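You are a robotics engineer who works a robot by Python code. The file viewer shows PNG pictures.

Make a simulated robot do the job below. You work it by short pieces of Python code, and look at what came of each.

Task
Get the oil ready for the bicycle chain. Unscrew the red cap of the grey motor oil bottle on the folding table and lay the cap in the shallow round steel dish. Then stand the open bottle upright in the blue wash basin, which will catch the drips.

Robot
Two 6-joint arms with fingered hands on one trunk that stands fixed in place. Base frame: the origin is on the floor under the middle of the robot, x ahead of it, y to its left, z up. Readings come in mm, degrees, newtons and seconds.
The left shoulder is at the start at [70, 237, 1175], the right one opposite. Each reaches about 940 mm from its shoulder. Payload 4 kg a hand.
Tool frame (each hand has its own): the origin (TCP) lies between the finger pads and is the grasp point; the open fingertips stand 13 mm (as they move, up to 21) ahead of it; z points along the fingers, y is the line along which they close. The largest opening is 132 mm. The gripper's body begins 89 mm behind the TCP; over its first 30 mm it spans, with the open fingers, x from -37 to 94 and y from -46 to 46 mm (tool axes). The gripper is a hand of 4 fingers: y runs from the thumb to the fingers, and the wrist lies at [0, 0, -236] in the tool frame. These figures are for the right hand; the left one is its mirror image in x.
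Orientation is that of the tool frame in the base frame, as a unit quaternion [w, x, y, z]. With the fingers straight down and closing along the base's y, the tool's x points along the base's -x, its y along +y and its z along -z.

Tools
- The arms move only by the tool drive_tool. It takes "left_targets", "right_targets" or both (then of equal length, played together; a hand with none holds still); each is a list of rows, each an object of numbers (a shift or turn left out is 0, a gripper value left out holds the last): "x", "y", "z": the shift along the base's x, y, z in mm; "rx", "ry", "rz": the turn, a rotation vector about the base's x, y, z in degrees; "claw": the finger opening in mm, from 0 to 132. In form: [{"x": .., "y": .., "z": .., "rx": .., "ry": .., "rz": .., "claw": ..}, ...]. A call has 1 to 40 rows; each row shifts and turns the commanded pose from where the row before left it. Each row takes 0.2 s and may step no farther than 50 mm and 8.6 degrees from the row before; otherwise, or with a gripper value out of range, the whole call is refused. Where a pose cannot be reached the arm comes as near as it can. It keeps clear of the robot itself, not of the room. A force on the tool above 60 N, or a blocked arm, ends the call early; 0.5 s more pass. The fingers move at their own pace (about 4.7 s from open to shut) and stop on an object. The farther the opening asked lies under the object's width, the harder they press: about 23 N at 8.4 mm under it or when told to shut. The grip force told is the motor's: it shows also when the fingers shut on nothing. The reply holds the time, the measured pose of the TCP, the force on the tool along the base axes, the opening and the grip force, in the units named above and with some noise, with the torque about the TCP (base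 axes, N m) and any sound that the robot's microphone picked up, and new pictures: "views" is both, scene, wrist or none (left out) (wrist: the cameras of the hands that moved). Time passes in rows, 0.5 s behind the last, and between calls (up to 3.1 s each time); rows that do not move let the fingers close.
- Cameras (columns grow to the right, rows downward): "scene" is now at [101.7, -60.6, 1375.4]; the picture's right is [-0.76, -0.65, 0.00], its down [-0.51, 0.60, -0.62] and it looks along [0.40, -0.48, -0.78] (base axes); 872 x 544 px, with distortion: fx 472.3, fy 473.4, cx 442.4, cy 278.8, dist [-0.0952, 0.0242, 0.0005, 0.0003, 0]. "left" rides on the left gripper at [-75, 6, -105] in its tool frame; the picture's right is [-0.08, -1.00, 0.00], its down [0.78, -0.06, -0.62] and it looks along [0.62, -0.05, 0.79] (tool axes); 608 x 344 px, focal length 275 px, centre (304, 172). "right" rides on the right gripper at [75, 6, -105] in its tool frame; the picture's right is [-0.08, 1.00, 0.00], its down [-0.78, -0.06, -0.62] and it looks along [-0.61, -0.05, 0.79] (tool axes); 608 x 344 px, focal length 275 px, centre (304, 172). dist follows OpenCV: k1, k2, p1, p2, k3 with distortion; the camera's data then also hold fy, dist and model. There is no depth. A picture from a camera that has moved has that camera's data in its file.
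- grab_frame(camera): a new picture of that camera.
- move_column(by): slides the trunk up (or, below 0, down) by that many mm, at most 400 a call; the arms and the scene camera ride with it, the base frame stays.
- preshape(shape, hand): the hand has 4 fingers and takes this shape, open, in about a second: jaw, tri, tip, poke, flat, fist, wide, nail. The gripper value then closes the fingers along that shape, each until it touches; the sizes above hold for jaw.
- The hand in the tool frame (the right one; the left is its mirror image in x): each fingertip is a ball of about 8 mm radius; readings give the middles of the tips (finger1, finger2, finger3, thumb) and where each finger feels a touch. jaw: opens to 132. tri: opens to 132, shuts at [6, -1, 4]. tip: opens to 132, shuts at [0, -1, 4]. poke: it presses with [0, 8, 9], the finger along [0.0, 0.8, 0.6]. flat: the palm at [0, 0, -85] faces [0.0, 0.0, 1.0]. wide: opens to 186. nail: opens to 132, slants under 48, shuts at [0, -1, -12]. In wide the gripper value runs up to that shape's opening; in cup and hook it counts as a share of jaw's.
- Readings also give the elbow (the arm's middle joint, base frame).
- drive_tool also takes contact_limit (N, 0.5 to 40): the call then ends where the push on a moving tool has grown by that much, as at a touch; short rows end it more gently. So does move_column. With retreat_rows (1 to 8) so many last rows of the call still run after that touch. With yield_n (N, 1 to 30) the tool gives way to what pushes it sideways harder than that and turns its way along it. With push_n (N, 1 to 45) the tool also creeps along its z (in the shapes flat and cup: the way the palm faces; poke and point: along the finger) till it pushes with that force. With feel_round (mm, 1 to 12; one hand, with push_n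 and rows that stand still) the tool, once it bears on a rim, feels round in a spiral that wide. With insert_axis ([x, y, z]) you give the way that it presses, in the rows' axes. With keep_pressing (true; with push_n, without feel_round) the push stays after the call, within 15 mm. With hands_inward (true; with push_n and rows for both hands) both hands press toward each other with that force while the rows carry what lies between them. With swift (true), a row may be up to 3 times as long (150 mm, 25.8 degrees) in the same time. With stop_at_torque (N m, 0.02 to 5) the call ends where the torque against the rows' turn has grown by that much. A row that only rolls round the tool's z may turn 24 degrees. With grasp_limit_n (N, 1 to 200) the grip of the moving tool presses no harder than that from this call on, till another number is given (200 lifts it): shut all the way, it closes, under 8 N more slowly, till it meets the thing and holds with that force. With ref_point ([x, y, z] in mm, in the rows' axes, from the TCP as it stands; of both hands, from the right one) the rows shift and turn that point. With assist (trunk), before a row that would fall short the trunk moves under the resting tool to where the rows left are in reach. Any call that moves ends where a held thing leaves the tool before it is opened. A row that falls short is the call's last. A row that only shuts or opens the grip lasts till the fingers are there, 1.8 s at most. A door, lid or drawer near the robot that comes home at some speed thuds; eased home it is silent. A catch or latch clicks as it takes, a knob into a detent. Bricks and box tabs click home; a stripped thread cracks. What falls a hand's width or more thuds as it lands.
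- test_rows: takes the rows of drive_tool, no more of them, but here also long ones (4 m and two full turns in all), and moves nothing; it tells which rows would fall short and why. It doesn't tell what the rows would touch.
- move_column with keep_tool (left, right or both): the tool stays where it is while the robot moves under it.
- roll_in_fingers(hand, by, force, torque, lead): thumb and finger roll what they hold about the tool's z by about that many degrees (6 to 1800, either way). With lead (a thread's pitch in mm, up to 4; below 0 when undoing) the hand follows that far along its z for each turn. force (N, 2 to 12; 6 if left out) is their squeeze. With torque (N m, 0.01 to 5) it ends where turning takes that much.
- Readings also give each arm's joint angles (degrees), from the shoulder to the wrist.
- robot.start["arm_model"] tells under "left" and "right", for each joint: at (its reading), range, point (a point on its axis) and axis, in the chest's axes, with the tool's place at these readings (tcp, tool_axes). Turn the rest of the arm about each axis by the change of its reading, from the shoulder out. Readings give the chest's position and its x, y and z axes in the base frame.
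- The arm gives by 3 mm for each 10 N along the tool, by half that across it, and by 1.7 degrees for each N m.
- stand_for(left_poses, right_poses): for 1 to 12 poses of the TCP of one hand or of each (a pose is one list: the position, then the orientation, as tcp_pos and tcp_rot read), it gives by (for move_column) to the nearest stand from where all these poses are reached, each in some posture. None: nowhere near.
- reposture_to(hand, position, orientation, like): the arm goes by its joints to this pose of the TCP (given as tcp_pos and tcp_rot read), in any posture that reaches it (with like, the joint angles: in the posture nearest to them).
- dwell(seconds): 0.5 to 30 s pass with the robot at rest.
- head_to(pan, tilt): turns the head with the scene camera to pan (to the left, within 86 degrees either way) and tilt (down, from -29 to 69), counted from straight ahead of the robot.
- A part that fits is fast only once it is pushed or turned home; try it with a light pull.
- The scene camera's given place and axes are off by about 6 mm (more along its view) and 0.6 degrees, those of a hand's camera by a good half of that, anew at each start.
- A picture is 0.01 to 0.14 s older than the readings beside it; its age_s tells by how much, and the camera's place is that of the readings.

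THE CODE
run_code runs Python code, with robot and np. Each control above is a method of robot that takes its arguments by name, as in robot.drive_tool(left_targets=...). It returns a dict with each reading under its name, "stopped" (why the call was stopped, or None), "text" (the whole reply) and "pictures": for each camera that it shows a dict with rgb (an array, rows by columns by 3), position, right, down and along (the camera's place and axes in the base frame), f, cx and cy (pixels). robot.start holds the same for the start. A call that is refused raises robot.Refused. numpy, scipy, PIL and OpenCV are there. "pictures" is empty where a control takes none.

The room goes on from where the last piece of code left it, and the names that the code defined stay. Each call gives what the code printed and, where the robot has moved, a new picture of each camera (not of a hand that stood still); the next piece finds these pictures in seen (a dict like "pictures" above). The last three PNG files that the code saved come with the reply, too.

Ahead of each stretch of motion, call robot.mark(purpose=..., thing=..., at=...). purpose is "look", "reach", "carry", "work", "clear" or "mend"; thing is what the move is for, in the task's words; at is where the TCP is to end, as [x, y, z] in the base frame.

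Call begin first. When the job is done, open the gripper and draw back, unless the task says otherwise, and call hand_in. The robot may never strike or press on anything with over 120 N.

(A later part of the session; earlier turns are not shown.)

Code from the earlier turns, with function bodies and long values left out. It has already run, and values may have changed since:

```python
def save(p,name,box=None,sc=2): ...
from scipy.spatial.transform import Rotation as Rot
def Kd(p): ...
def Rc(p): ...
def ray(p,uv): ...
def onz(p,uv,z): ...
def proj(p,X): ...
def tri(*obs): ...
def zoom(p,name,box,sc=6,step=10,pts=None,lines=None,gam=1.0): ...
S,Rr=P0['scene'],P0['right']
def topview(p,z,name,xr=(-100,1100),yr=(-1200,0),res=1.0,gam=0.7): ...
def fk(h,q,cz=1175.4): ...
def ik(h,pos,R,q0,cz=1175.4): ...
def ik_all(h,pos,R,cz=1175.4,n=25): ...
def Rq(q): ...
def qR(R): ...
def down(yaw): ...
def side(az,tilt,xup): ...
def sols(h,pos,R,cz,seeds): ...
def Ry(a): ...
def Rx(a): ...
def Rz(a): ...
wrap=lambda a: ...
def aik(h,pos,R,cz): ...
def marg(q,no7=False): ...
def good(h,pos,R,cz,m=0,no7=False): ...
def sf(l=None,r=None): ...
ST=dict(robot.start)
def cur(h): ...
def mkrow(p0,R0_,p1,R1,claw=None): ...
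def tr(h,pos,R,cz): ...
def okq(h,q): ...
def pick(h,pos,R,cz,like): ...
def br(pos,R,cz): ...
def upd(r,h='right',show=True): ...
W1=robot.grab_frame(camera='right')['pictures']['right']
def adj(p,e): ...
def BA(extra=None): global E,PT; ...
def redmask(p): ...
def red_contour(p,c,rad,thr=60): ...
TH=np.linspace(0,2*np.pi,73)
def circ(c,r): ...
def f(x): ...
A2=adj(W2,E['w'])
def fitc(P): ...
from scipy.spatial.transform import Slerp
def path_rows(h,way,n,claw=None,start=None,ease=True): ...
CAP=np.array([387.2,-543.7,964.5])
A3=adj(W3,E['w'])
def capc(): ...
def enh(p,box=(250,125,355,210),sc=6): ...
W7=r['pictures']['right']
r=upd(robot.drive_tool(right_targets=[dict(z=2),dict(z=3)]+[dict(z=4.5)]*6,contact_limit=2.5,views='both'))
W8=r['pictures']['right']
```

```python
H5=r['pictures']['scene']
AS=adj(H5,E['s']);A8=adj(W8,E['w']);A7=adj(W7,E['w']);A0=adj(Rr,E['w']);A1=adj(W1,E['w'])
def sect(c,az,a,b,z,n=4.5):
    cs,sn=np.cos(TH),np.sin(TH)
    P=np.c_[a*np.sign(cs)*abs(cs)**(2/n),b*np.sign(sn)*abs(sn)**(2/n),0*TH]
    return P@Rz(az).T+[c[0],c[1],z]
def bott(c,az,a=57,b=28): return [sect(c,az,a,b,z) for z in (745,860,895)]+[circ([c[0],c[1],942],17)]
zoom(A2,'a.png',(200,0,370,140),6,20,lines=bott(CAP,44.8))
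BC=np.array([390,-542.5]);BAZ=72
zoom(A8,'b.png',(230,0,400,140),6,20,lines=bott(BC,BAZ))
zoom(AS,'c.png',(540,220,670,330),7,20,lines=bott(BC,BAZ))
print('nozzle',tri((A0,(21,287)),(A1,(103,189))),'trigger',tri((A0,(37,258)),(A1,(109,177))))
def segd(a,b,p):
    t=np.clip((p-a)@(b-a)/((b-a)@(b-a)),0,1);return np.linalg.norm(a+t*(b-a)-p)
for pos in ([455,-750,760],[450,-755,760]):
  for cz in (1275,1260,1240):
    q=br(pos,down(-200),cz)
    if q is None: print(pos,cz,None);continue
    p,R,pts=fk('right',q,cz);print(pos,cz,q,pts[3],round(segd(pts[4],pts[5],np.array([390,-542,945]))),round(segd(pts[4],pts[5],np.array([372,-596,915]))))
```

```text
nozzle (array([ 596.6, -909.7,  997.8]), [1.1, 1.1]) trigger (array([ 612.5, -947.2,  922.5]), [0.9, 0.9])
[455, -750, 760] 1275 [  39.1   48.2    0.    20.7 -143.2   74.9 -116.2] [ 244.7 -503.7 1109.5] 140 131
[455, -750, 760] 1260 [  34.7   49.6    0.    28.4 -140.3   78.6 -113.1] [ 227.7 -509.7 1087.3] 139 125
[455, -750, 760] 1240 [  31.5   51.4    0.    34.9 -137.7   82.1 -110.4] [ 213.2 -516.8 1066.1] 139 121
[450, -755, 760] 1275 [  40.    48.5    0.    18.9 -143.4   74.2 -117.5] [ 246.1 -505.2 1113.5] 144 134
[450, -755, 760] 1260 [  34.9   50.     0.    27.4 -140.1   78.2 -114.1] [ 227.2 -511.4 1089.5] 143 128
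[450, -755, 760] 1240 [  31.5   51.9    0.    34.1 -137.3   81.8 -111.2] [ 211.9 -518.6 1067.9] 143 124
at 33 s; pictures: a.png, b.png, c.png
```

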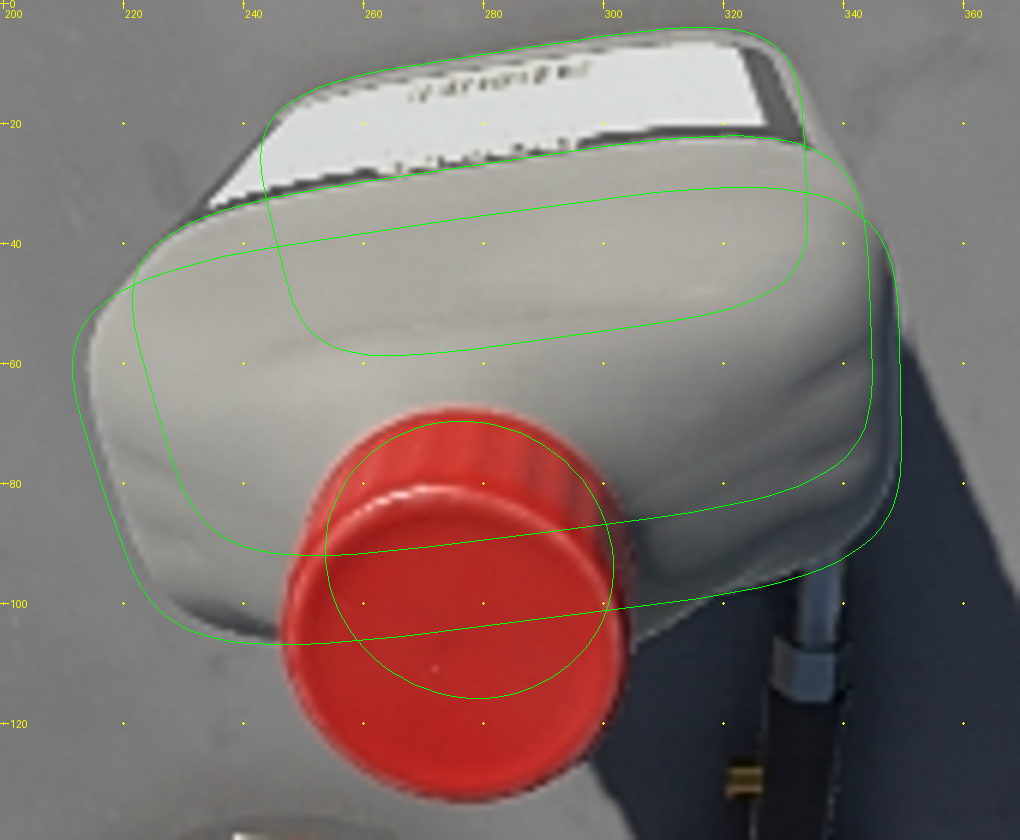

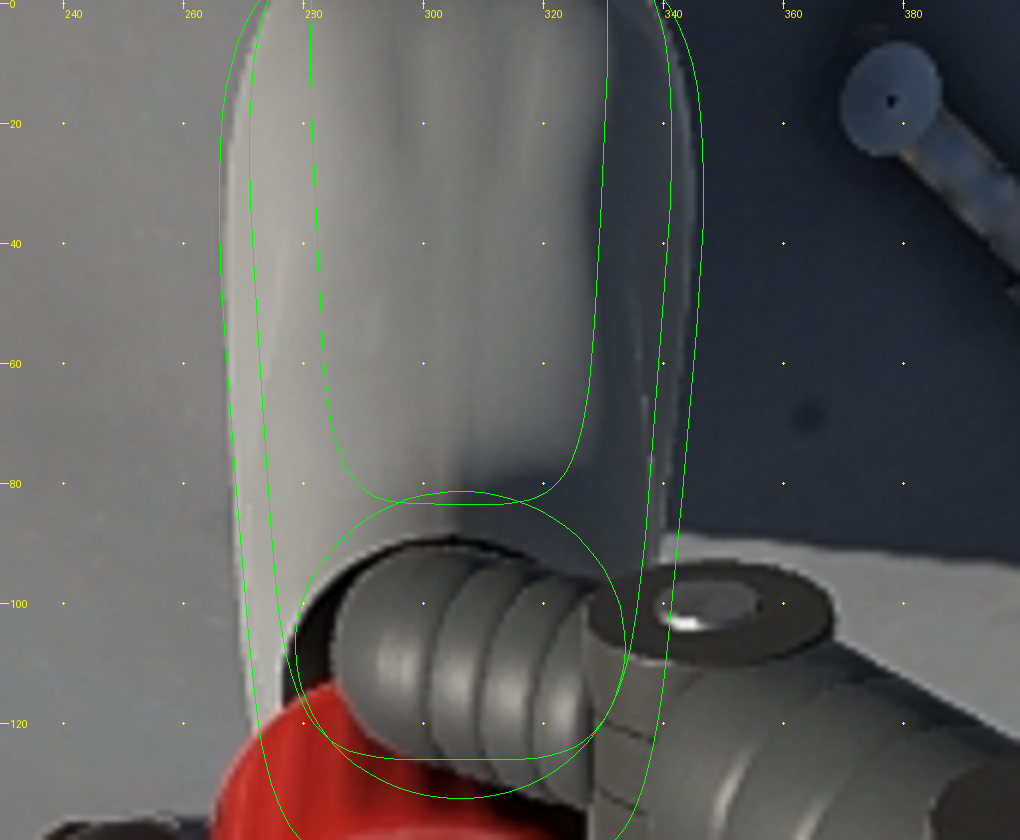

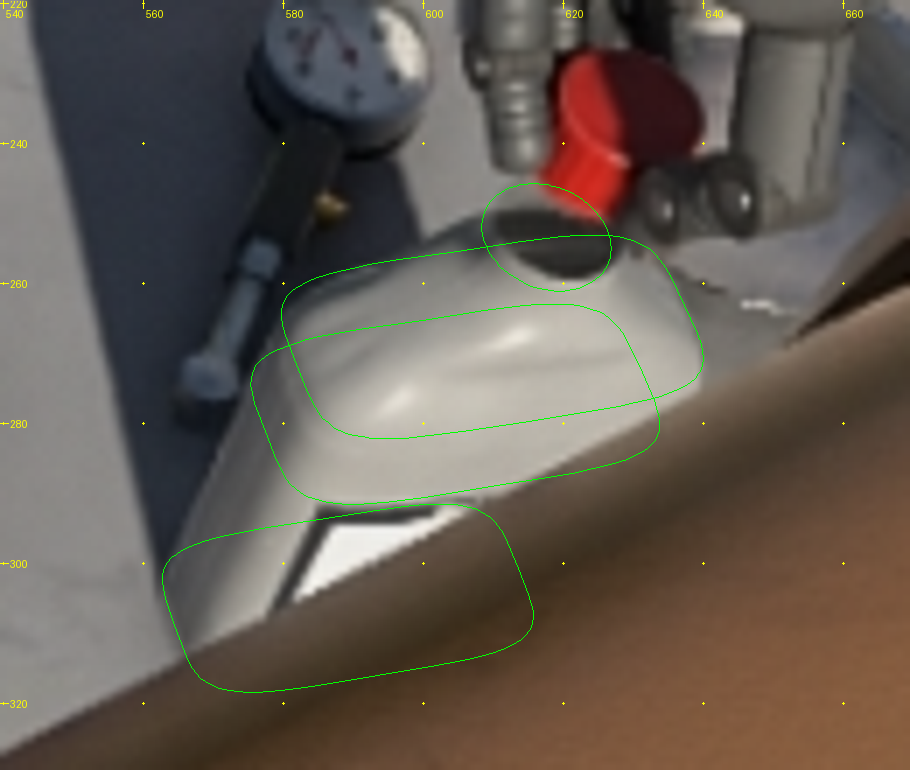

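```python
cz=ST['chest position'][2]
rows,ps,rs=path_rows('right',[([420,-600,997],down(-135)),([453,-756,975],down(-200))],13)
print([br(p,R,cz).round().tolist() for p,R in zip(ps,rs)])
print(max(np.linalg.norm([x['rx'],x['ry'],x['rz']]) for x in rows))
rows,ps,rs=path_rows('right',[([420,-600,997],down(-135)),([453,-756,975],down(-200))],16)
t=robot.test_rows(right_targets=rows)['text'];print(t)
if t.startswith('every row'):
    robot.mark(purpose="carry",thing="red cap to the steel dish",at=[453,-756,759])
    r=upd(robot.drive_tool(right_targets=rows,views='both'))
    W9=r['pictures']['right'];A9=adj(W9,E['w']);H6=r['pictures']['scene']
    zoom(A9,'a.png',(0,0,608,344),2.5,40,lines=[circ([460.5,-761,770],76.5),circ([460.5,-761,742],63.4)])
    zoom(adj(H6,E['s']),'c.png',(540,220,670,330),7,20,lines=bott([389,-543],BAZ))
```

```text
[[-18.0, 69.0, 0.0, 101.0, -113.0, 77.0, -156.0], [-16.0, 68.0, 0.0, 99.0, -114.0, 78.0, -154.0], [-14.0, 67.0, 0.0, 97.0, -114.0, 79.0, -151.0], [-11.0, 66.0, 0.0, 94.0, -115.0, 81.0, -147.0], [-8.0, 64.0, 0.0, 90.0, -116.0, 82.0, -142.0], [-5.0, 63.0, 0.0, 86.0, -117.0, 83.0, -136.0], [-1.0, 61.0, 0.0, 81.0, -118.0, 84.0, -131.0], [3.0, 60.0, 0.0, 75.0, -120.0, 85.0, -126.0], [7.0, 58.0, 0.0, 69.0, -123.0, 86.0, -122.0], [12.0, 56.0, 0.0, 62.0, -126.0, 86.0, -118.0], [18.0, 55.0, 0.0, 54.0, -129.0, 86.0, -115.0], [23.0, 53.0, 0.0, 47.0, -132.0, 85.0, -113.0], [28.0, 52.0, 0.0, 39.0, -136.0, 83.0, -112.0], [33.0, 52.0, 0.0, 32.0, -138.0, 82.0, -112.0]]
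9.832152813562006
every row is in reach
right fingertips at the last pose, as now bent (base frame): [[475.0, -767.0, 972.0], [445.0, -781.0, 969.0], [427.0, -763.0, 970.0], [463.0, -733.0, 972.0]]
time: 36.9
right_tcp_pos: [455.0, -757.8, 974.8]
right_tcp_rot: [0.003, 0.985, -0.173, -0.001]
right_wrist_force: [1.1, -0.8, 0.6]
right_wrist_torque: [-0.01, -0.01, -0.02]
right_width: 24.4
right_finger_force: 16.3
right_shape: jaw
right_fingertips: [[22.9, 4.2, 2.6], [-0.1, 25.8, 6.2], [-23.4, 15.4, 5.0], [-0.3, -25.1, 3.0]]
right_touch: [[16.8, 3.4, 3.9], [0.4, 21.1, 6.2], [-18.1, 10.7, 4.9], [-0.2, -18.3, 3.1]]
right_joint angles: [33.3, 51.4, 0.0, 32.5, -139.1, 81.5, -111.8]
right_elbow: [215.6, -517.9, 1286.5]
right joints allow a turn about the tool's z of: [280.0, -60.0]
trunk travel left (down, up): [-937.0, 3.0]
chest position: [1.9, 0.9, 1453.6]
head pan, tilt: [-28.0, 58.0]
at 37 s; pictures: scene, right, a.png, c.png
```

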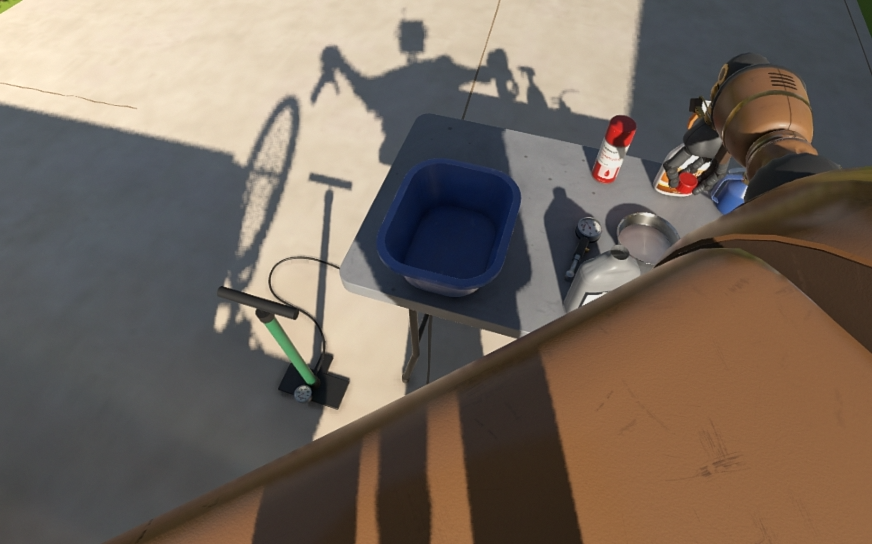

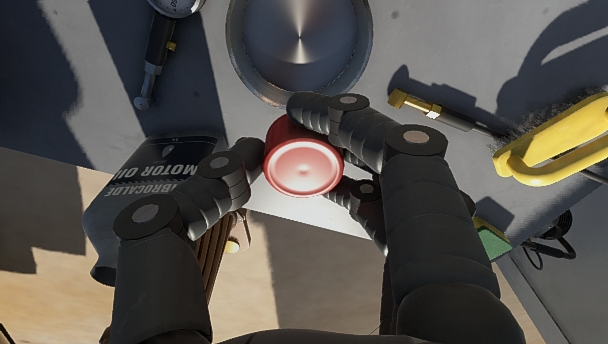

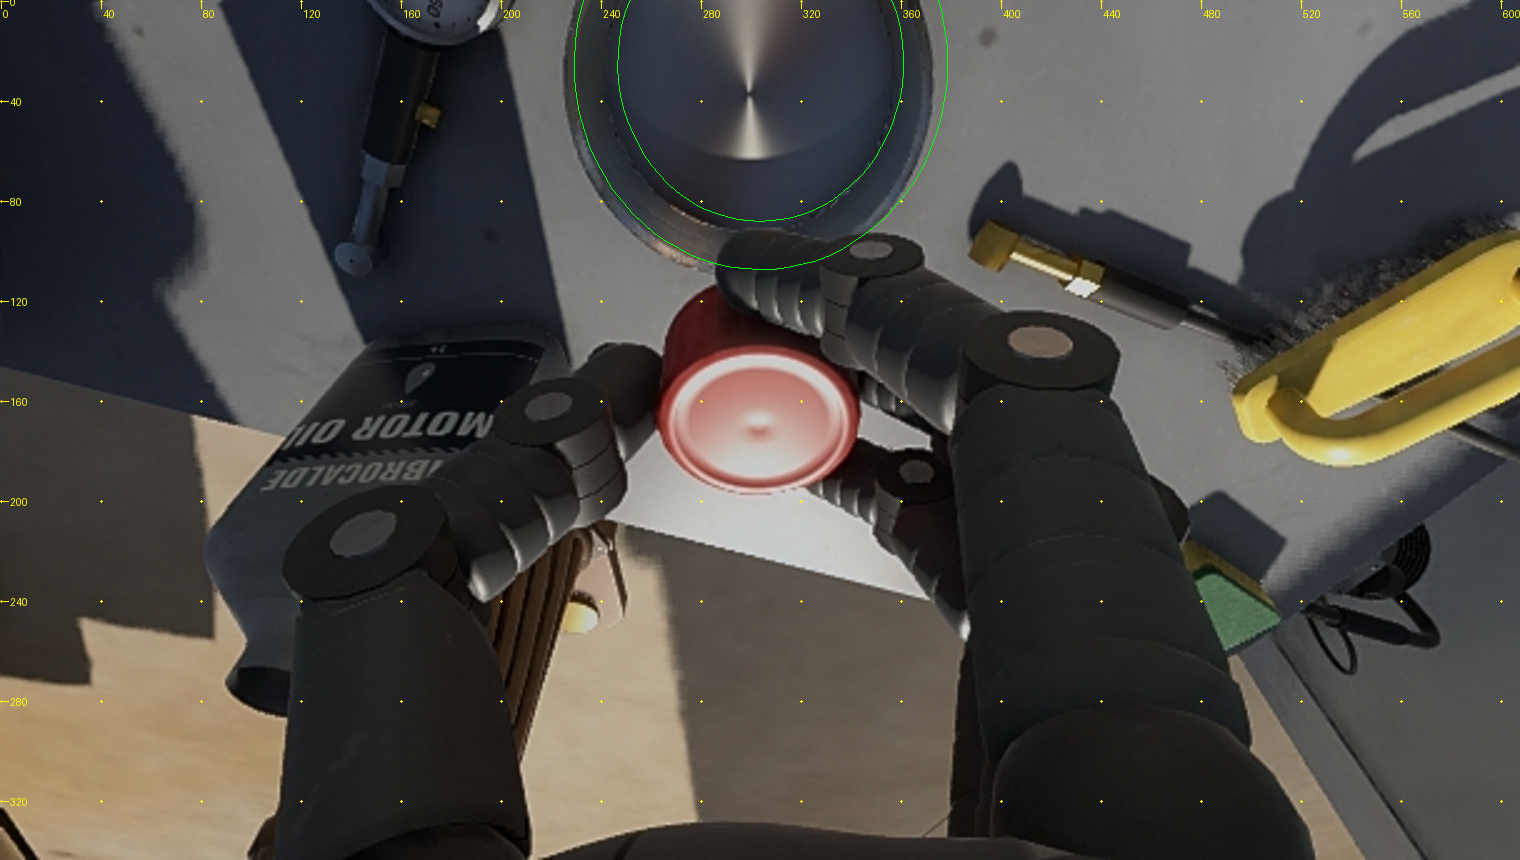

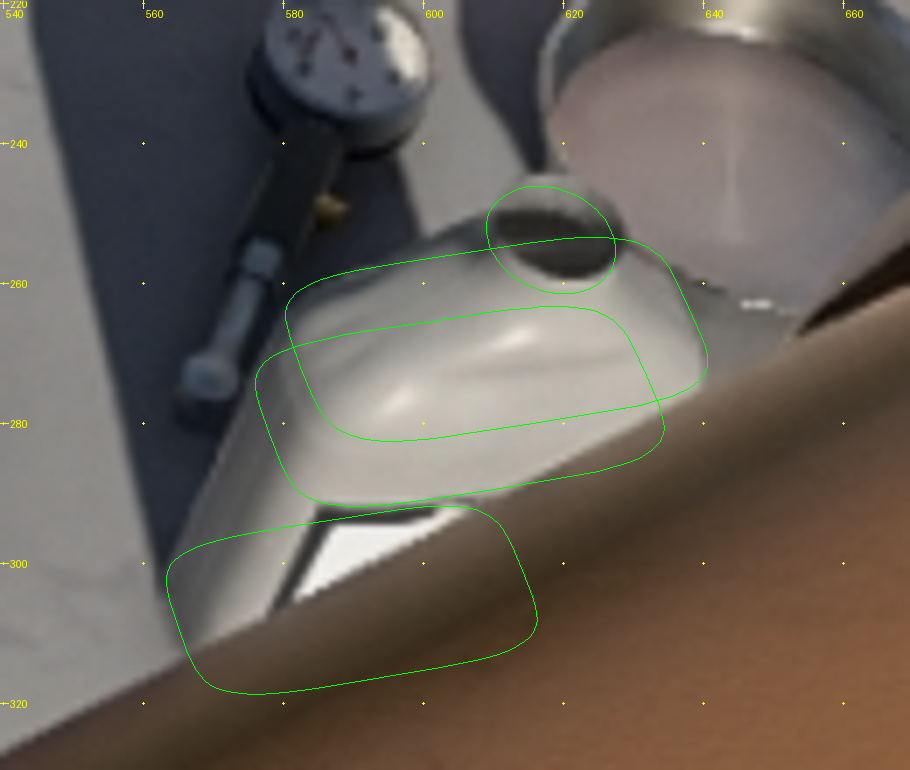

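```python
print(tri((A9,(299.4,37)),(A2,(251,165.5)),(A3,(295.5,197))))
r=upd(robot.move_column(by=-192))
if r['stopped'] is None and abs(ST['right_wrist_force'][2])<2:
    rows=[dict(z=-4.5)]*3+[dict(z=-2)]*8
    t=robot.test_rows(right_targets=rows)['text'];print(t)
    if t.startswith('every row'):
        r=upd(robot.drive_tool(right_targets=rows,contact_limit=2,views='both'))
```

```text
(array([ 458.5, -755.5,  747.2]), [1.1, 2.4, 1.8])
time: 39.9
right_tcp_pos: [453.1, -756.9, 782.9]
right_tcp_rot: [0.004, 0.985, -0.173, -0.001]
right_wrist_force: [-0.1, 0.3, 0.7]
right_wrist_torque: [0.0, 0.0, -0.04]
right_width: 24.4
right_finger_force: 16.1
right_shape: jaw
right_fingertips: [[22.9, 4.2, 2.6], [-0.1, 25.8, 6.2], [-23.4, 15.4, 5.0], [-0.3, -25.1, 3.0]]
right_touch: [[16.5, 3.6, 4.2], [-0.8, 20.7, 6.2], [-18.8, 11.0, 5.0], [-0.2, -18.4, 3.1]]
right_joint angles: [33.2, 51.4, 0.0, 32.6, -139.1, 81.6, -111.8]
right_elbow: [219.8, -519.1, 1096.9]
trunk travel left (down, up): [-745.0, 195.0]
chest position: [1.2, -0.0, 1263.0]
head pan, tilt: [-28.0, 58.0]
every row is in reach
right fingertips at the last pose, as now bent (base frame): [[474.0, -769.0, 750.0], [445.0, -782.0, 747.0], [427.0, -763.0, 748.0], [462.0, -734.0, 750.0]]
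time: 41.6
right_tcp_pos: [455.1, -757.2, 767.6]
right_tcp_rot: [0.005, 0.985, -0.173, -0.002]
right_wrist_force: [0.5, 0.3, 1.4]
right_wrist_torque: [0.0, 0.03, 0.01]
right_width: 24.4
right_finger_force: 18.3
right_shape: jaw
right_fingertips: [[22.8, 4.2, 3.8], [0.5, 26.2, 5.0], [-23.4, 15.4, 5.0], [-0.3, -25.1, 3.0]]
right_touch: [[17.5, 2.9, 3.8], [0.8, 20.8, 5.5], [-18.6, 10.8, 3.3], [0.5, -17.8, 2.9]]
right_joint angles: [36.5, 49.9, 0.0, 26.7, -141.7, 78.5, -114.2]
right_elbow: [235.4, -513.7, 1096.2]
right joints allow a turn about the tool's z of: [280.0, -50.0]
trunk travel left (down, up): [-745.0, 195.0]
chest position: [1.5, 0.2, 1262.9]
head pan, tilt: [-28.0, 58.0]
stopped in row 6 (right hand): the force on the tool changed by as much as was asked; the commanded pose now lies on the row's line, as far along as the tool got
at 42 s; pictures: scene, right, left
```

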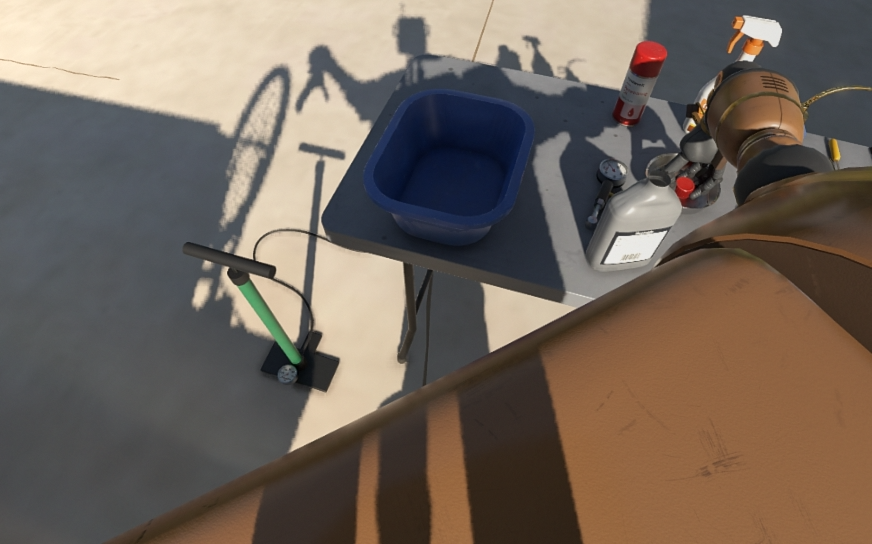

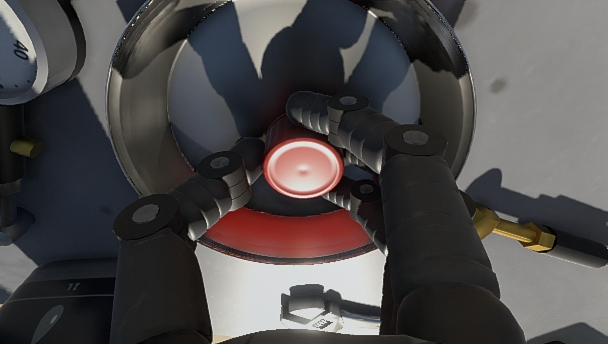

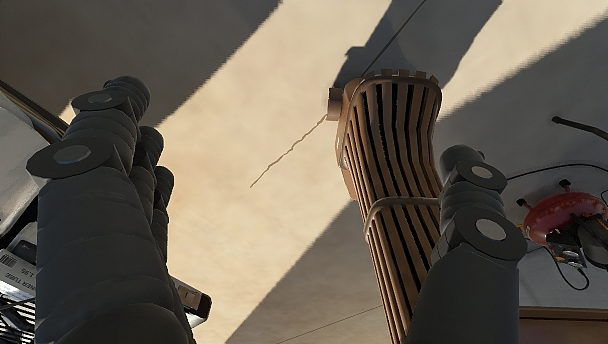

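```python
H7=r['pictures']['scene']
robot.mark(purpose="clear",thing="red cap in the steel dish",at=[455,-757,975])
r=upd(robot.drive_tool(right_targets=[dict(claw=52),dict(z=4),dict(z=8),dict(z=10)],views='wrist'))
save(r['pictures']['right'],'a.png',None,2)
if ST['right_width']>46 and r['stopped'] is None:
    r=upd(robot.move_column(by=190))
zoom(adj(H7,E['s']),'c.png',(570,140,720,290),7,20,lines=bott([389,-543],BAZ))
```

```text
time: 43.7
right_tcp_pos: [453.9, -758.4, 791.0]
right_tcp_rot: [0.005, 0.985, -0.173, -0.002]
right_wrist_force: [-0.8, 0.4, 0.1]
right_wrist_torque: [0.0, 0.0, -0.02]
right_width: 50.7
right_finger_force: 0.0
right_shape: jaw
right_fingertips: [[23.0, 34.3, 4.7], [-0.5, 34.0, 4.7], [-22.6, 33.8, 4.4], [0.1, -33.4, 2.9]]
right_joint angles: [32.0, 52.2, 0.0, 34.9, -138.1, 82.7, -110.8]
right_elbow: [212.4, -519.7, 1091.5]
right joints allow a turn about the tool's z of: [280.0, -60.0]
trunk travel left (down, up): [-745.0, 195.0]
chest position: [1.6, 0.1, 1262.9]
head pan, tilt: [-28.0, 58.0]
time: 46.5
right_tcp_pos: [454.5, -756.0, 979.6]
right_tcp_rot: [0.004, 0.985, -0.173, -0.001]
right_wrist_force: [0.0, -0.3, -0.1]
right_wrist_torque: [0.0, 0.02, -0.03]
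right_width: 51.7
right_finger_force: 0.1
right_shape: jaw
right_fingertips: [[23.0, 34.3, 4.7], [-0.5, 34.0, 4.7], [-23.0, 34.4, 4.7], [0.0, -35.0, 3.1]]
right_joint angles: [32.4, 52.0, 0.0, 34.4, -138.4, 82.5, -111.0]
right_elbow: [213.1, -516.4, 1281.2]
trunk travel left (down, up): [-935.0, 5.0]
chest position: [0.9, 0.1, 1451.5]
head pan, tilt: [-28.0, 58.0]
at 46 s; pictures: scene, right, left, a.png, c.png
```

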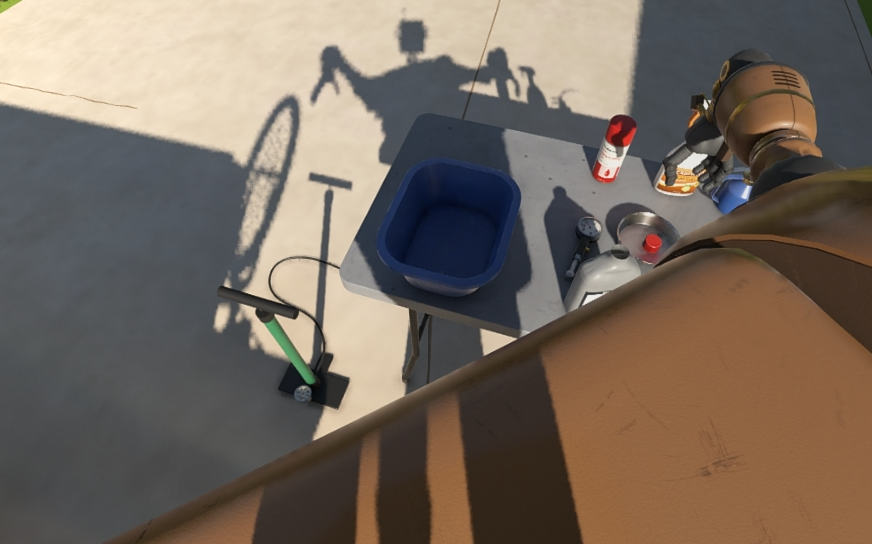

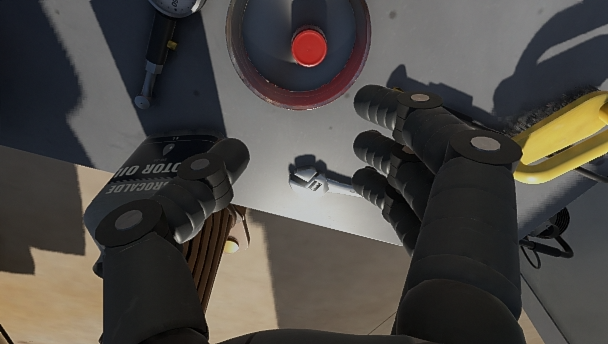

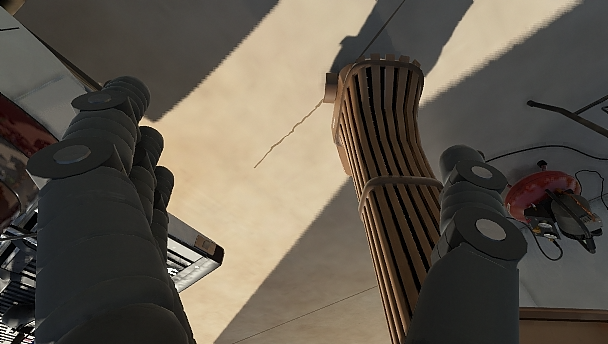

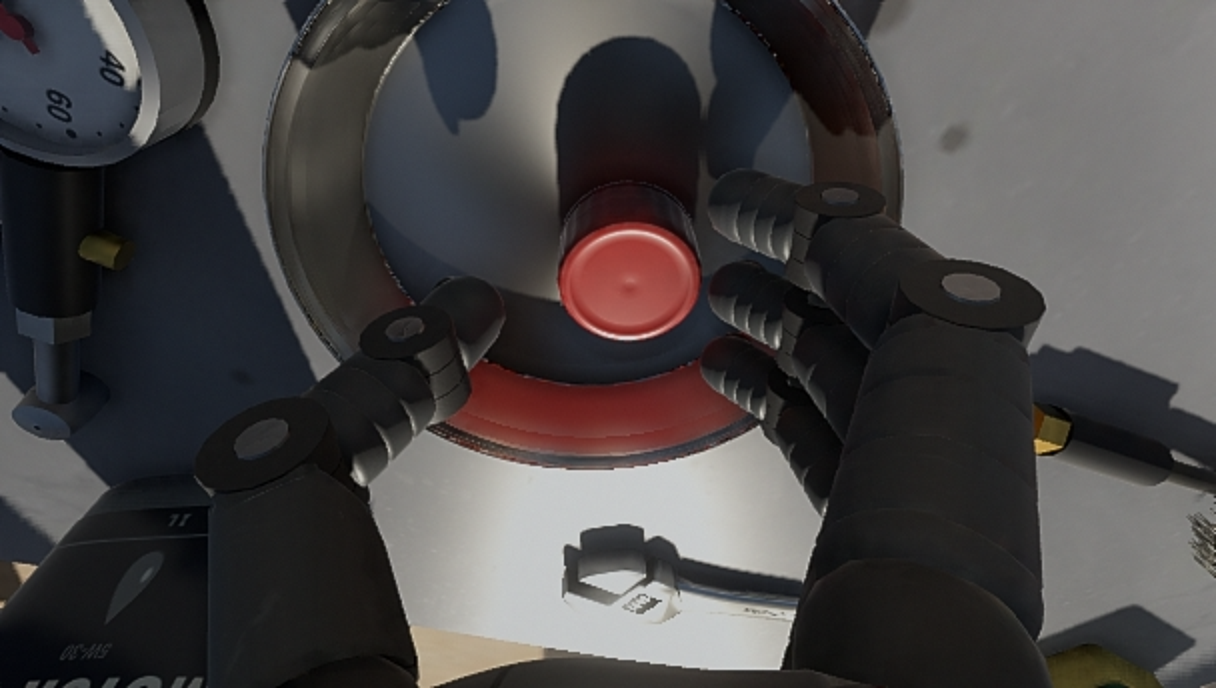

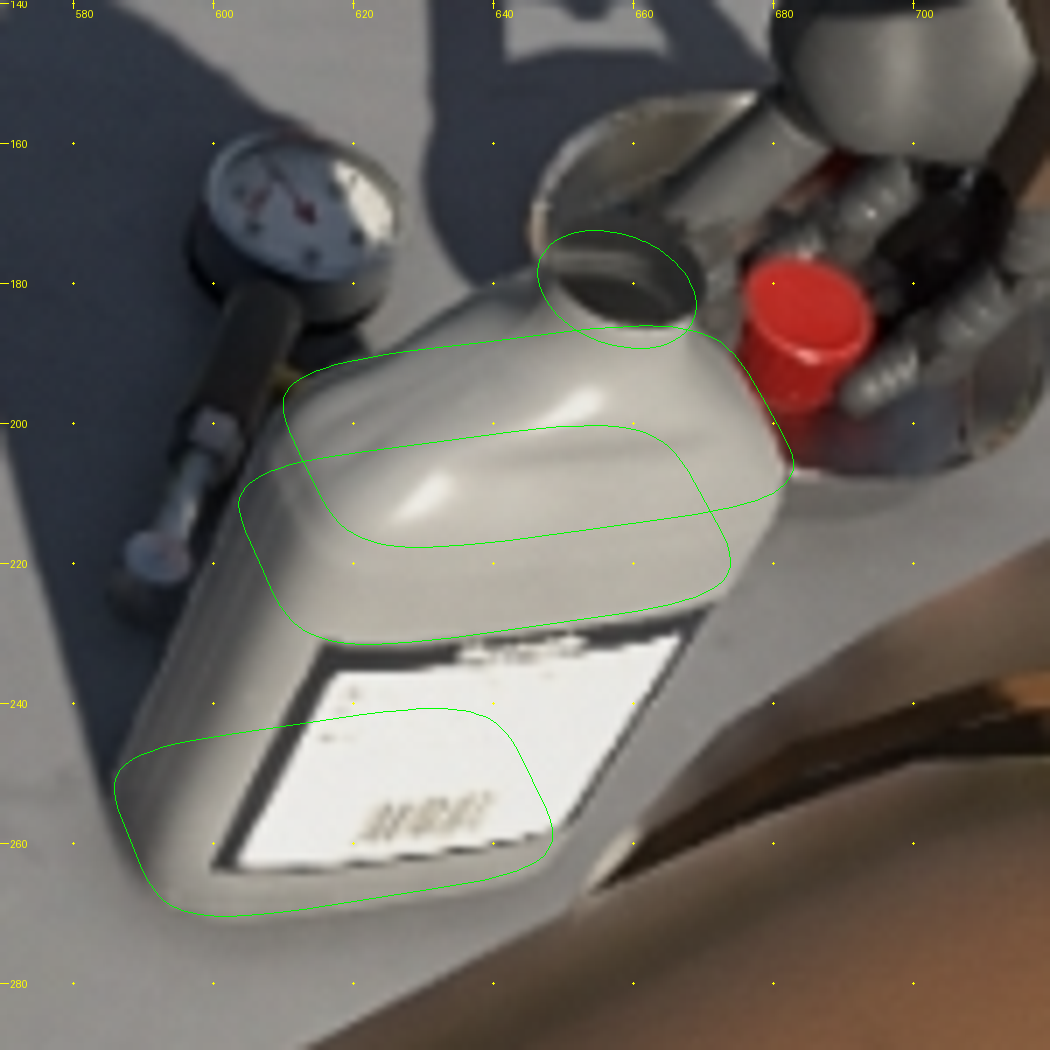

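```python
B7=adj(H7,E['s'])
tl,tr_,bl,br_=onz(B7,(615.5,231.5),858.4),onz(B7,(671.5,226),858.4),onz(B7,(599.5,264),765),onz(B7,(649.5,258.5),765)
for a,b in((tl,tr_),(bl,br_)):
    d=a-b;az=np.degrees(np.arctan2(d[1],d[0]));print(a,b,az,np.linalg.norm(d),(a+b)/2+Rz(az)@[0,-24.3,0])
B0=adj(S,E['s'])
print('rim',tri((B0,(331,137)),(A0,(263,258.5))),tri((B0,(287,139)),(A0,(287,270))))
topview(B7,862,'a.png',(400,900),(-600,-100),0.55,0.6);topview(adj(seen['scene'],E['s']),862,'b.png',(400,900),(-600,-100),0.55,0.6);topview(adj(seen['scene'],E['s']),744,'c.png',(400,900),(-600,-100),0.55,0.5)
cz=ST['chest position'][2]
for lean in (12,18):
  for xu in (-1,):
    print('lean',lean)
    for pos,az in (([385,-580,975],72),([385,-555,930],72),([389,-543,880],72),([390,-540,910],72),([415,-515,965],72),([455,-480,1025],72),([520,-440,1035],72),([590,-400,1035],72),([665,-358,1030],72),([665,-358,884],72)):
        print(pos,az,br(pos,side(az,90-lean,xu),cz))
```

```text
[ 382.  -488.1  858.4] [ 347.7 -578.7  858.4] 69.29737431050117 96.87961772154651 [ 387.6 -542.   858.4]
[ 381.2 -488.2  765. ] [ 348.  -576.6  765. ] 69.41230264942159 94.48467944266073 [ 387.4 -541.   765. ]
rim (array([ 727.8, -482.4,  866.1]), [1.9, 1.9]) (array([ 792.9, -430.2,  860.7]), [1.1, 1.1])
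lean 12
[385, -580, 975] 72 [-22.4  73.8   0.   87.2 -92.2  64.3   9.8]
[385, -555, 930] 72 [ -16.4   62.     0.    86.  -104.5   69.2   10.1]
[389, -543, 880] 72 [ -10.7   51.7    0.    79.8 -113.8   71.5    5.9]
[390, -540, 910] 72 [ -13.4   56.5    0.    85.  -110.    71.4    9.9]
[415, -515, 965] 72 [ -11.3   60.3    0.    92.6 -108.6   76.    17.8]
[455, -480, 1025] 72 [  -1.2   57.1    0.    97.4 -111.9   87.9   24.3]
[520, -440, 1035] 72 [  14.8   40.7    0.    91.1 -127.5  101.4   21.5]
[590, -400, 1035] 72 [  27.6   27.8    0.    79.7 -142.1  105.3   16.5]
[665, -358, 1030] 72 [  40.5   17.8    0.    61.6 -154.1  100.9   11.9]
[665, -358, 884] 72 [  44.3   14.6    0.    30.8 -157.    75.6    2.2]
lean 18
[385, -580, 975] 72 [-22.4  73.6   0.   83.1 -83.8  63.7   2.3]
[385, -555, 930] 72 [-16.5  62.6   0.   82.  -95.9  67.7   3.5]
[389, -543, 880] 72 [ -10.4   52.6    0.    75.7 -105.3   70.3   -0.3]
[390, -540, 910] 72 [ -13.6   57.4    0.    81.1 -101.5   69.5    3.7]
[415, -515, 965] 72 [-12.7  62.    0.   89.3 -99.8  72.3  12.6]
[455, -480, 1025] 72 [  -3.5   60.1    0.    94.9 -103.3   82.3   20.9]
[520, -440, 1035] 72 [  13.2   43.8    0.    89.2 -119.1   96.8   20.4]
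[590, -400, 1035] 72 [  26.5   30.6    0.    78.4 -133.7  102.    16.3]
[665, -358, 1030] 72 [  39.7   20.2    0.    61.  -146.2   98.9   11.4]
[665, -358, 884] 72 [  44.8   16.4    0.    28.  -149.3   74.3   -2.1]
at 46 s; pictures: a.png, b.png, c.png
```

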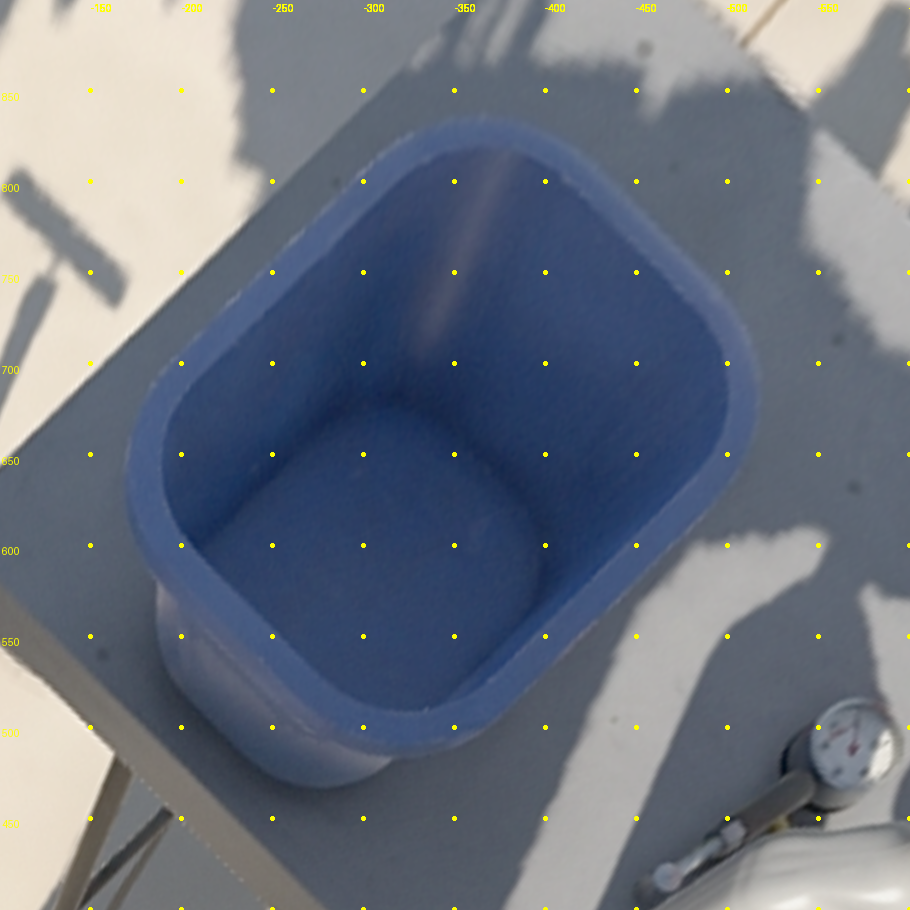

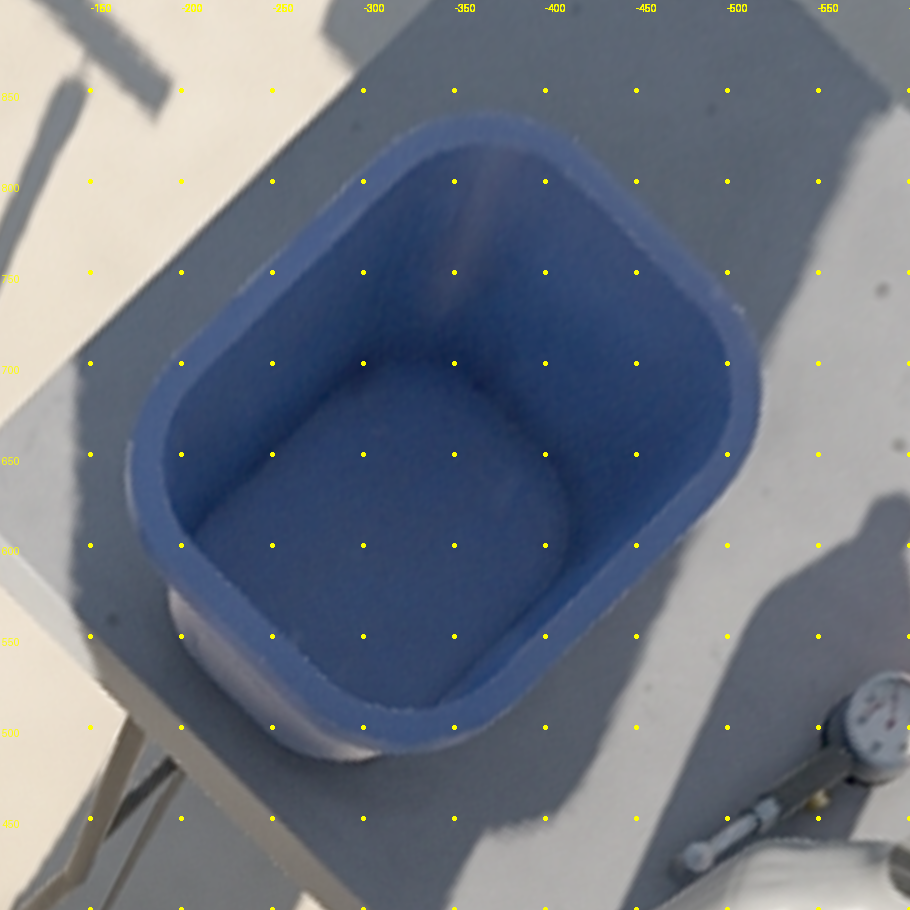

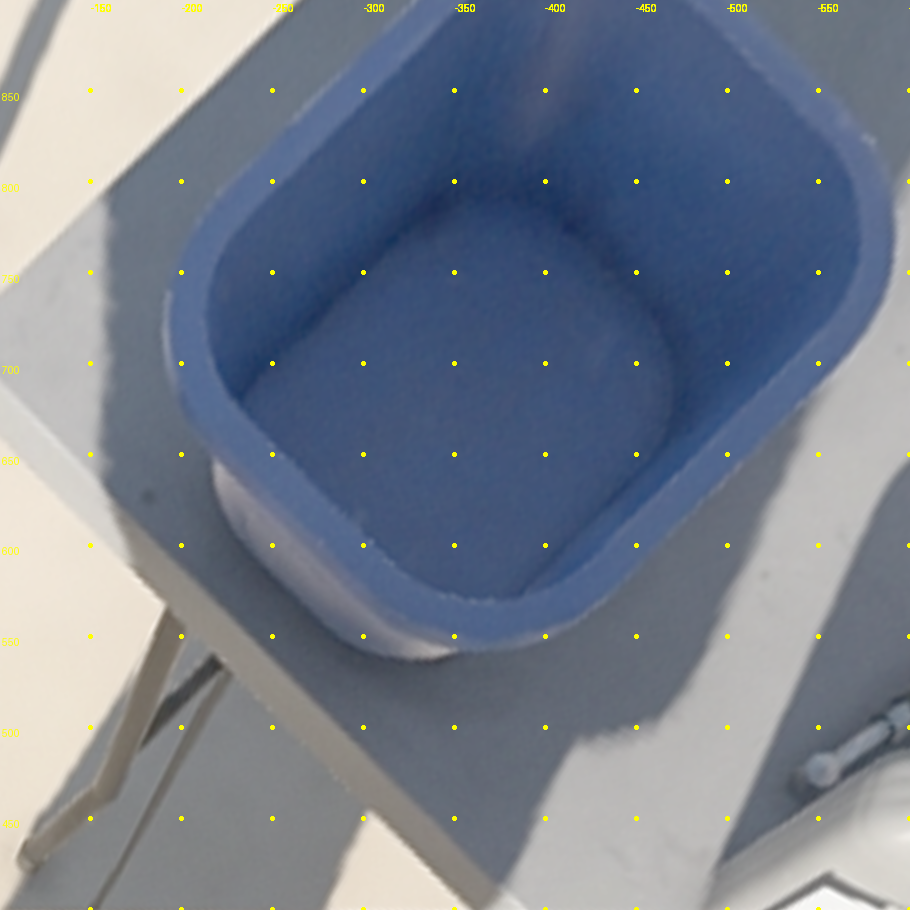

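```python
G=np.array([388.3,-542.3,880]);RG=side(70,75,-1)
Rm=Slerp([0,1],Rot.from_matrix([cur('right')[1],RG]))(0.62).as_matrix()
rows,ps,rs=path_rows('right',[([405,-650,992],Rm),([381,-578,978],RG),(G-65*RG[:,2],RG)],22,claw=92)
print([br(p,R,cz).round().tolist() for p,R in zip(ps[::2],rs[::2])])
print(max(np.linalg.norm([x['rx'],x['ry'],x['rz']]) for x in rows))
t=robot.test_rows(right_targets=rows)['text'];print(t)
if t.startswith('every row'):
    robot.mark(purpose="reach",thing="open motor oil bottle",at=[388,-542,880])
    r=upd(robot.drive_tool(right_targets=rows,views='both'))
    W10=r['pictures']['right'];A10=adj(W10,E['w'])
    zoom(A10,'a.png',(150,0,470,280),4,20,lines=bott(G,70,56,27.5)+[circ([G[0],G[1],946],16)],gam=0.7)
```

```text
[[32.0, 52.0, 0.0, 34.0, -138.0, 83.0, -111.0], [29.0, 53.0, 0.0, 39.0, -135.0, 85.0, -104.0], [24.0, 54.0, 0.0, 45.0, -131.0, 87.0, -93.0], [18.0, 56.0, 0.0, 51.0, -125.0, 88.0, -80.0], [12.0, 58.0, 0.0, 58.0, -119.0, 88.0, -65.0], [5.0, 61.0, 0.0, 64.0, -111.0, 86.0, -49.0], [-3.0, 65.0, 0.0, 71.0, -103.0, 82.0, -33.0], [-12.0, 70.0, 0.0, 77.0, -95.0, 75.0, -18.0], [-21.0, 75.0, 0.0, 83.0, -88.0, 67.0, -5.0], [-27.0, 78.0, 0.0, 86.0, -84.0, 60.0, 6.0], [-24.0, 73.0, 0.0, 87.0, -90.0, 62.0, 10.0], [-20.0, 66.0, 0.0, 86.0, -96.0, 65.0, 10.0]]
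6.084324328744211
every row is in reach
right fingertips at the last pose, as now bent (base frame): [[342.0, -568.0, 932.0], [350.0, -547.0, 938.0], [358.0, -526.0, 944.0], [415.0, -571.0, 940.0]]
time: 51.3
right_tcp_pos: [381.9, -558.7, 943.8]
right_tcp_rot: [0.106, -0.568, 0.813, 0.071]
right_wrist_force: [0.0, -0.9, -0.1]
right_wrist_torque: [0.0, -0.02, -0.02]
right_width: 91.3
right_finger_force: 0.0
right_shape: jaw
right_fingertips: [[22.6, 54.0, 4.6], [-0.2, 53.8, 5.4], [-22.9, 54.6, 5.1], [-0.4, -55.7, 2.9]]
right_joint angles: [-20.7, 67.1, 0.0, 86.3, -95.9, 64.3, 10.0]
right_elbow: [53.2, -567.8, 1311.1]
right joints allow a turn about the tool's z of: [160.0, -180.0]
trunk travel left (down, up): [-935.0, 5.0]
chest position: [0.7, 0.1, 1451.6]
head pan, tilt: [-28.0, 58.0]
at 51 s; pictures: scene, right, a.png
```

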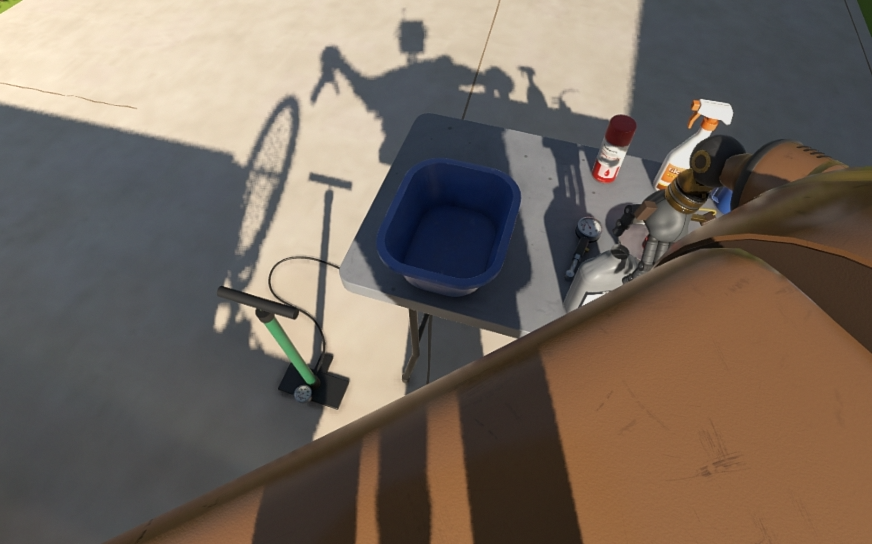

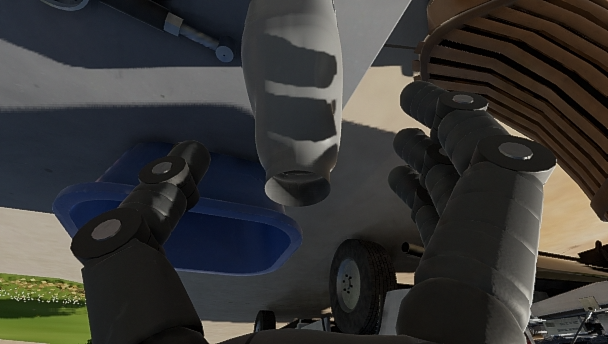

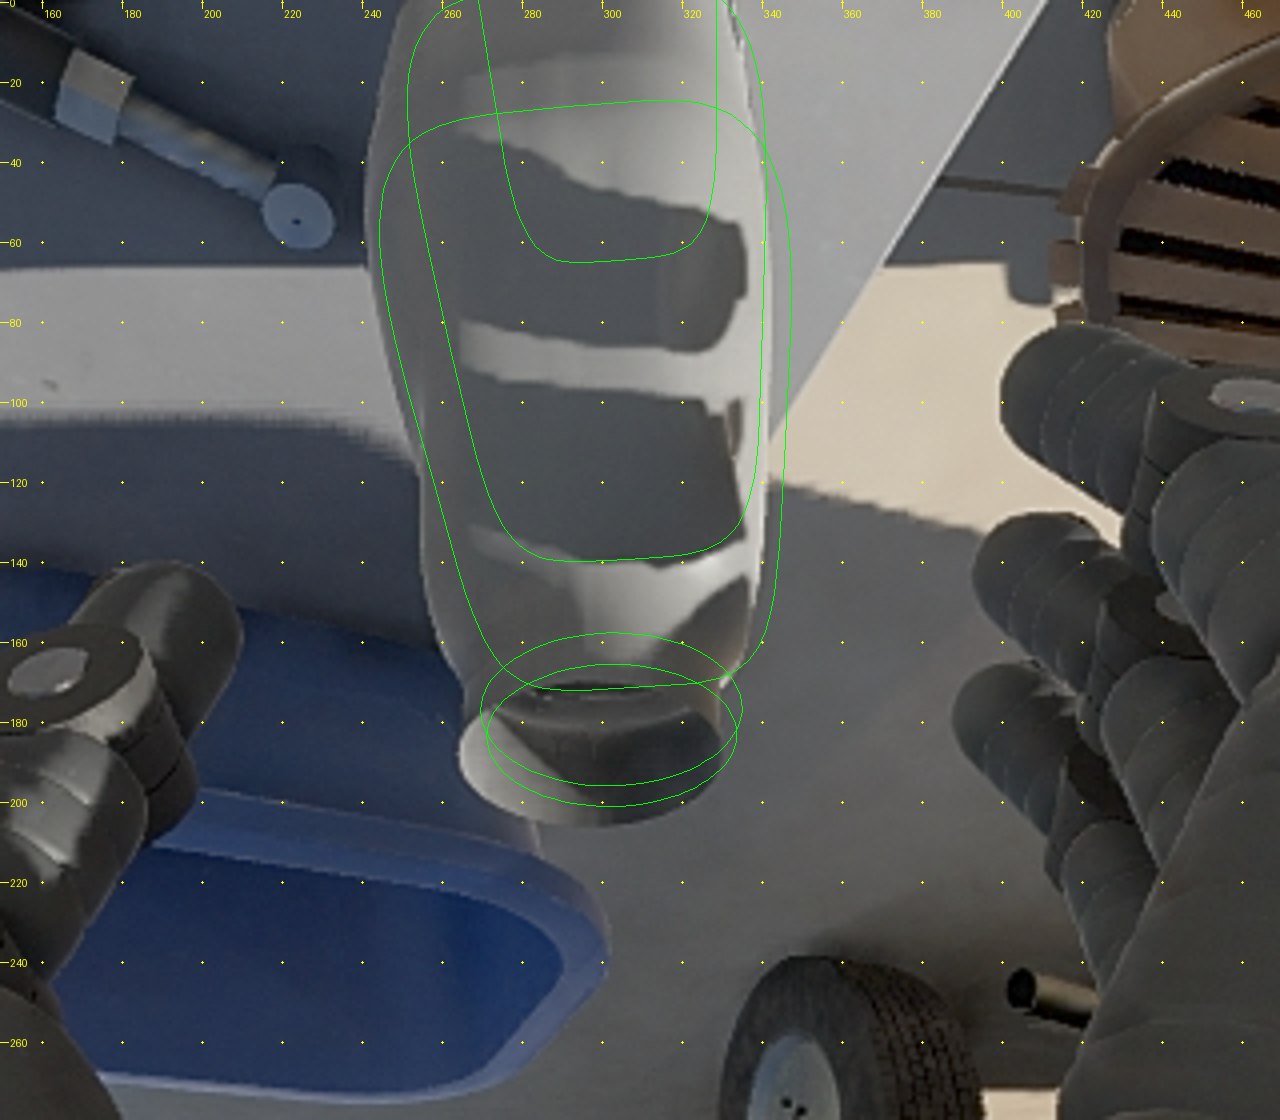

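```python
G2=G-1.5*RG[:,1]
rows,ps,rs=path_rows('right',[(G2,RG)],10)
for x in rows[5:]: x['claw']=74
r=upd(robot.drive_tool(right_targets=rows,contact_limit=2.5,views='wrist'))
save(r['pictures']['right'],'a.png',None,2)
if r['stopped'] is None and 'right_touch' not in r:
    r=upd(robot.drive_tool(right_targets=[dict(claw=0)],views='both'))
```

```text
time: 54.5
right_tcp_pos: [389.4, -543.7, 880.0]
right_tcp_rot: [0.109, -0.567, 0.813, 0.077]
right_wrist_force: [-0.3, 0.2, 0.1]
right_wrist_torque: [0.04, -0.02, -0.01]
right_width: 73.3
right_finger_force: 0.0
right_shape: jaw
right_fingertips: [[23.1, 44.5, 5.3], [0.0, 43.9, 5.2], [-23.5, 45.2, 4.9], [-0.5, -45.4, 3.8]]
right_joint angles: [-10.8, 52.3, 0.0, 77.5, -108.9, 70.2, 4.5]
right_elbow: [59.0, -516.8, 1232.3]
right joints allow a turn about the tool's z of: [160.0, -170.0]
trunk travel left (down, up): [-935.0, 5.0]
chest position: [0.7, 0.2, 1451.6]
head pan, tilt: [-28.0, 58.0]
time: 56.2
right_tcp_pos: [389.2, -544.6, 879.2]
right_tcp_rot: [0.108, -0.567, 0.813, 0.078]
right_wrist_force: [0.5, 0.1, -0.3]
right_mean force: [-0.25, 0.24, 0.02]
right_wrist_torque: [0.03, 0.07, 0.0]
right_width: 51.9
right_finger_force: 22.8
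right_shape: jaw
right_fingertips: [[23.5, 33.2, 4.4], [-0.2, 33.7, 5.3], [-23.4, 33.6, 5.1], [-0.1, -35.1, 3.0]]
right_touch: [[22.9, 27.8, 5.4], [-0.1, 27.5, 4.8], [-23.3, 28.6, 4.9], [-0.3, -28.6, 3.8]]
right_joint angles: [-10.6, 52.2, 0.0, 77.3, -109.1, 70.4, 4.4]
right_elbow: [59.1, -520.0, 1228.8]
right joints allow a turn about the tool's z of: [160.0, -170.0]
trunk travel left (down, up): [-935.0, 5.0]
chest position: [0.7, 0.2, 1451.5]
head pan, tilt: [-28.0, 58.0]
at 56 s; pictures: scene, right, a.png
```

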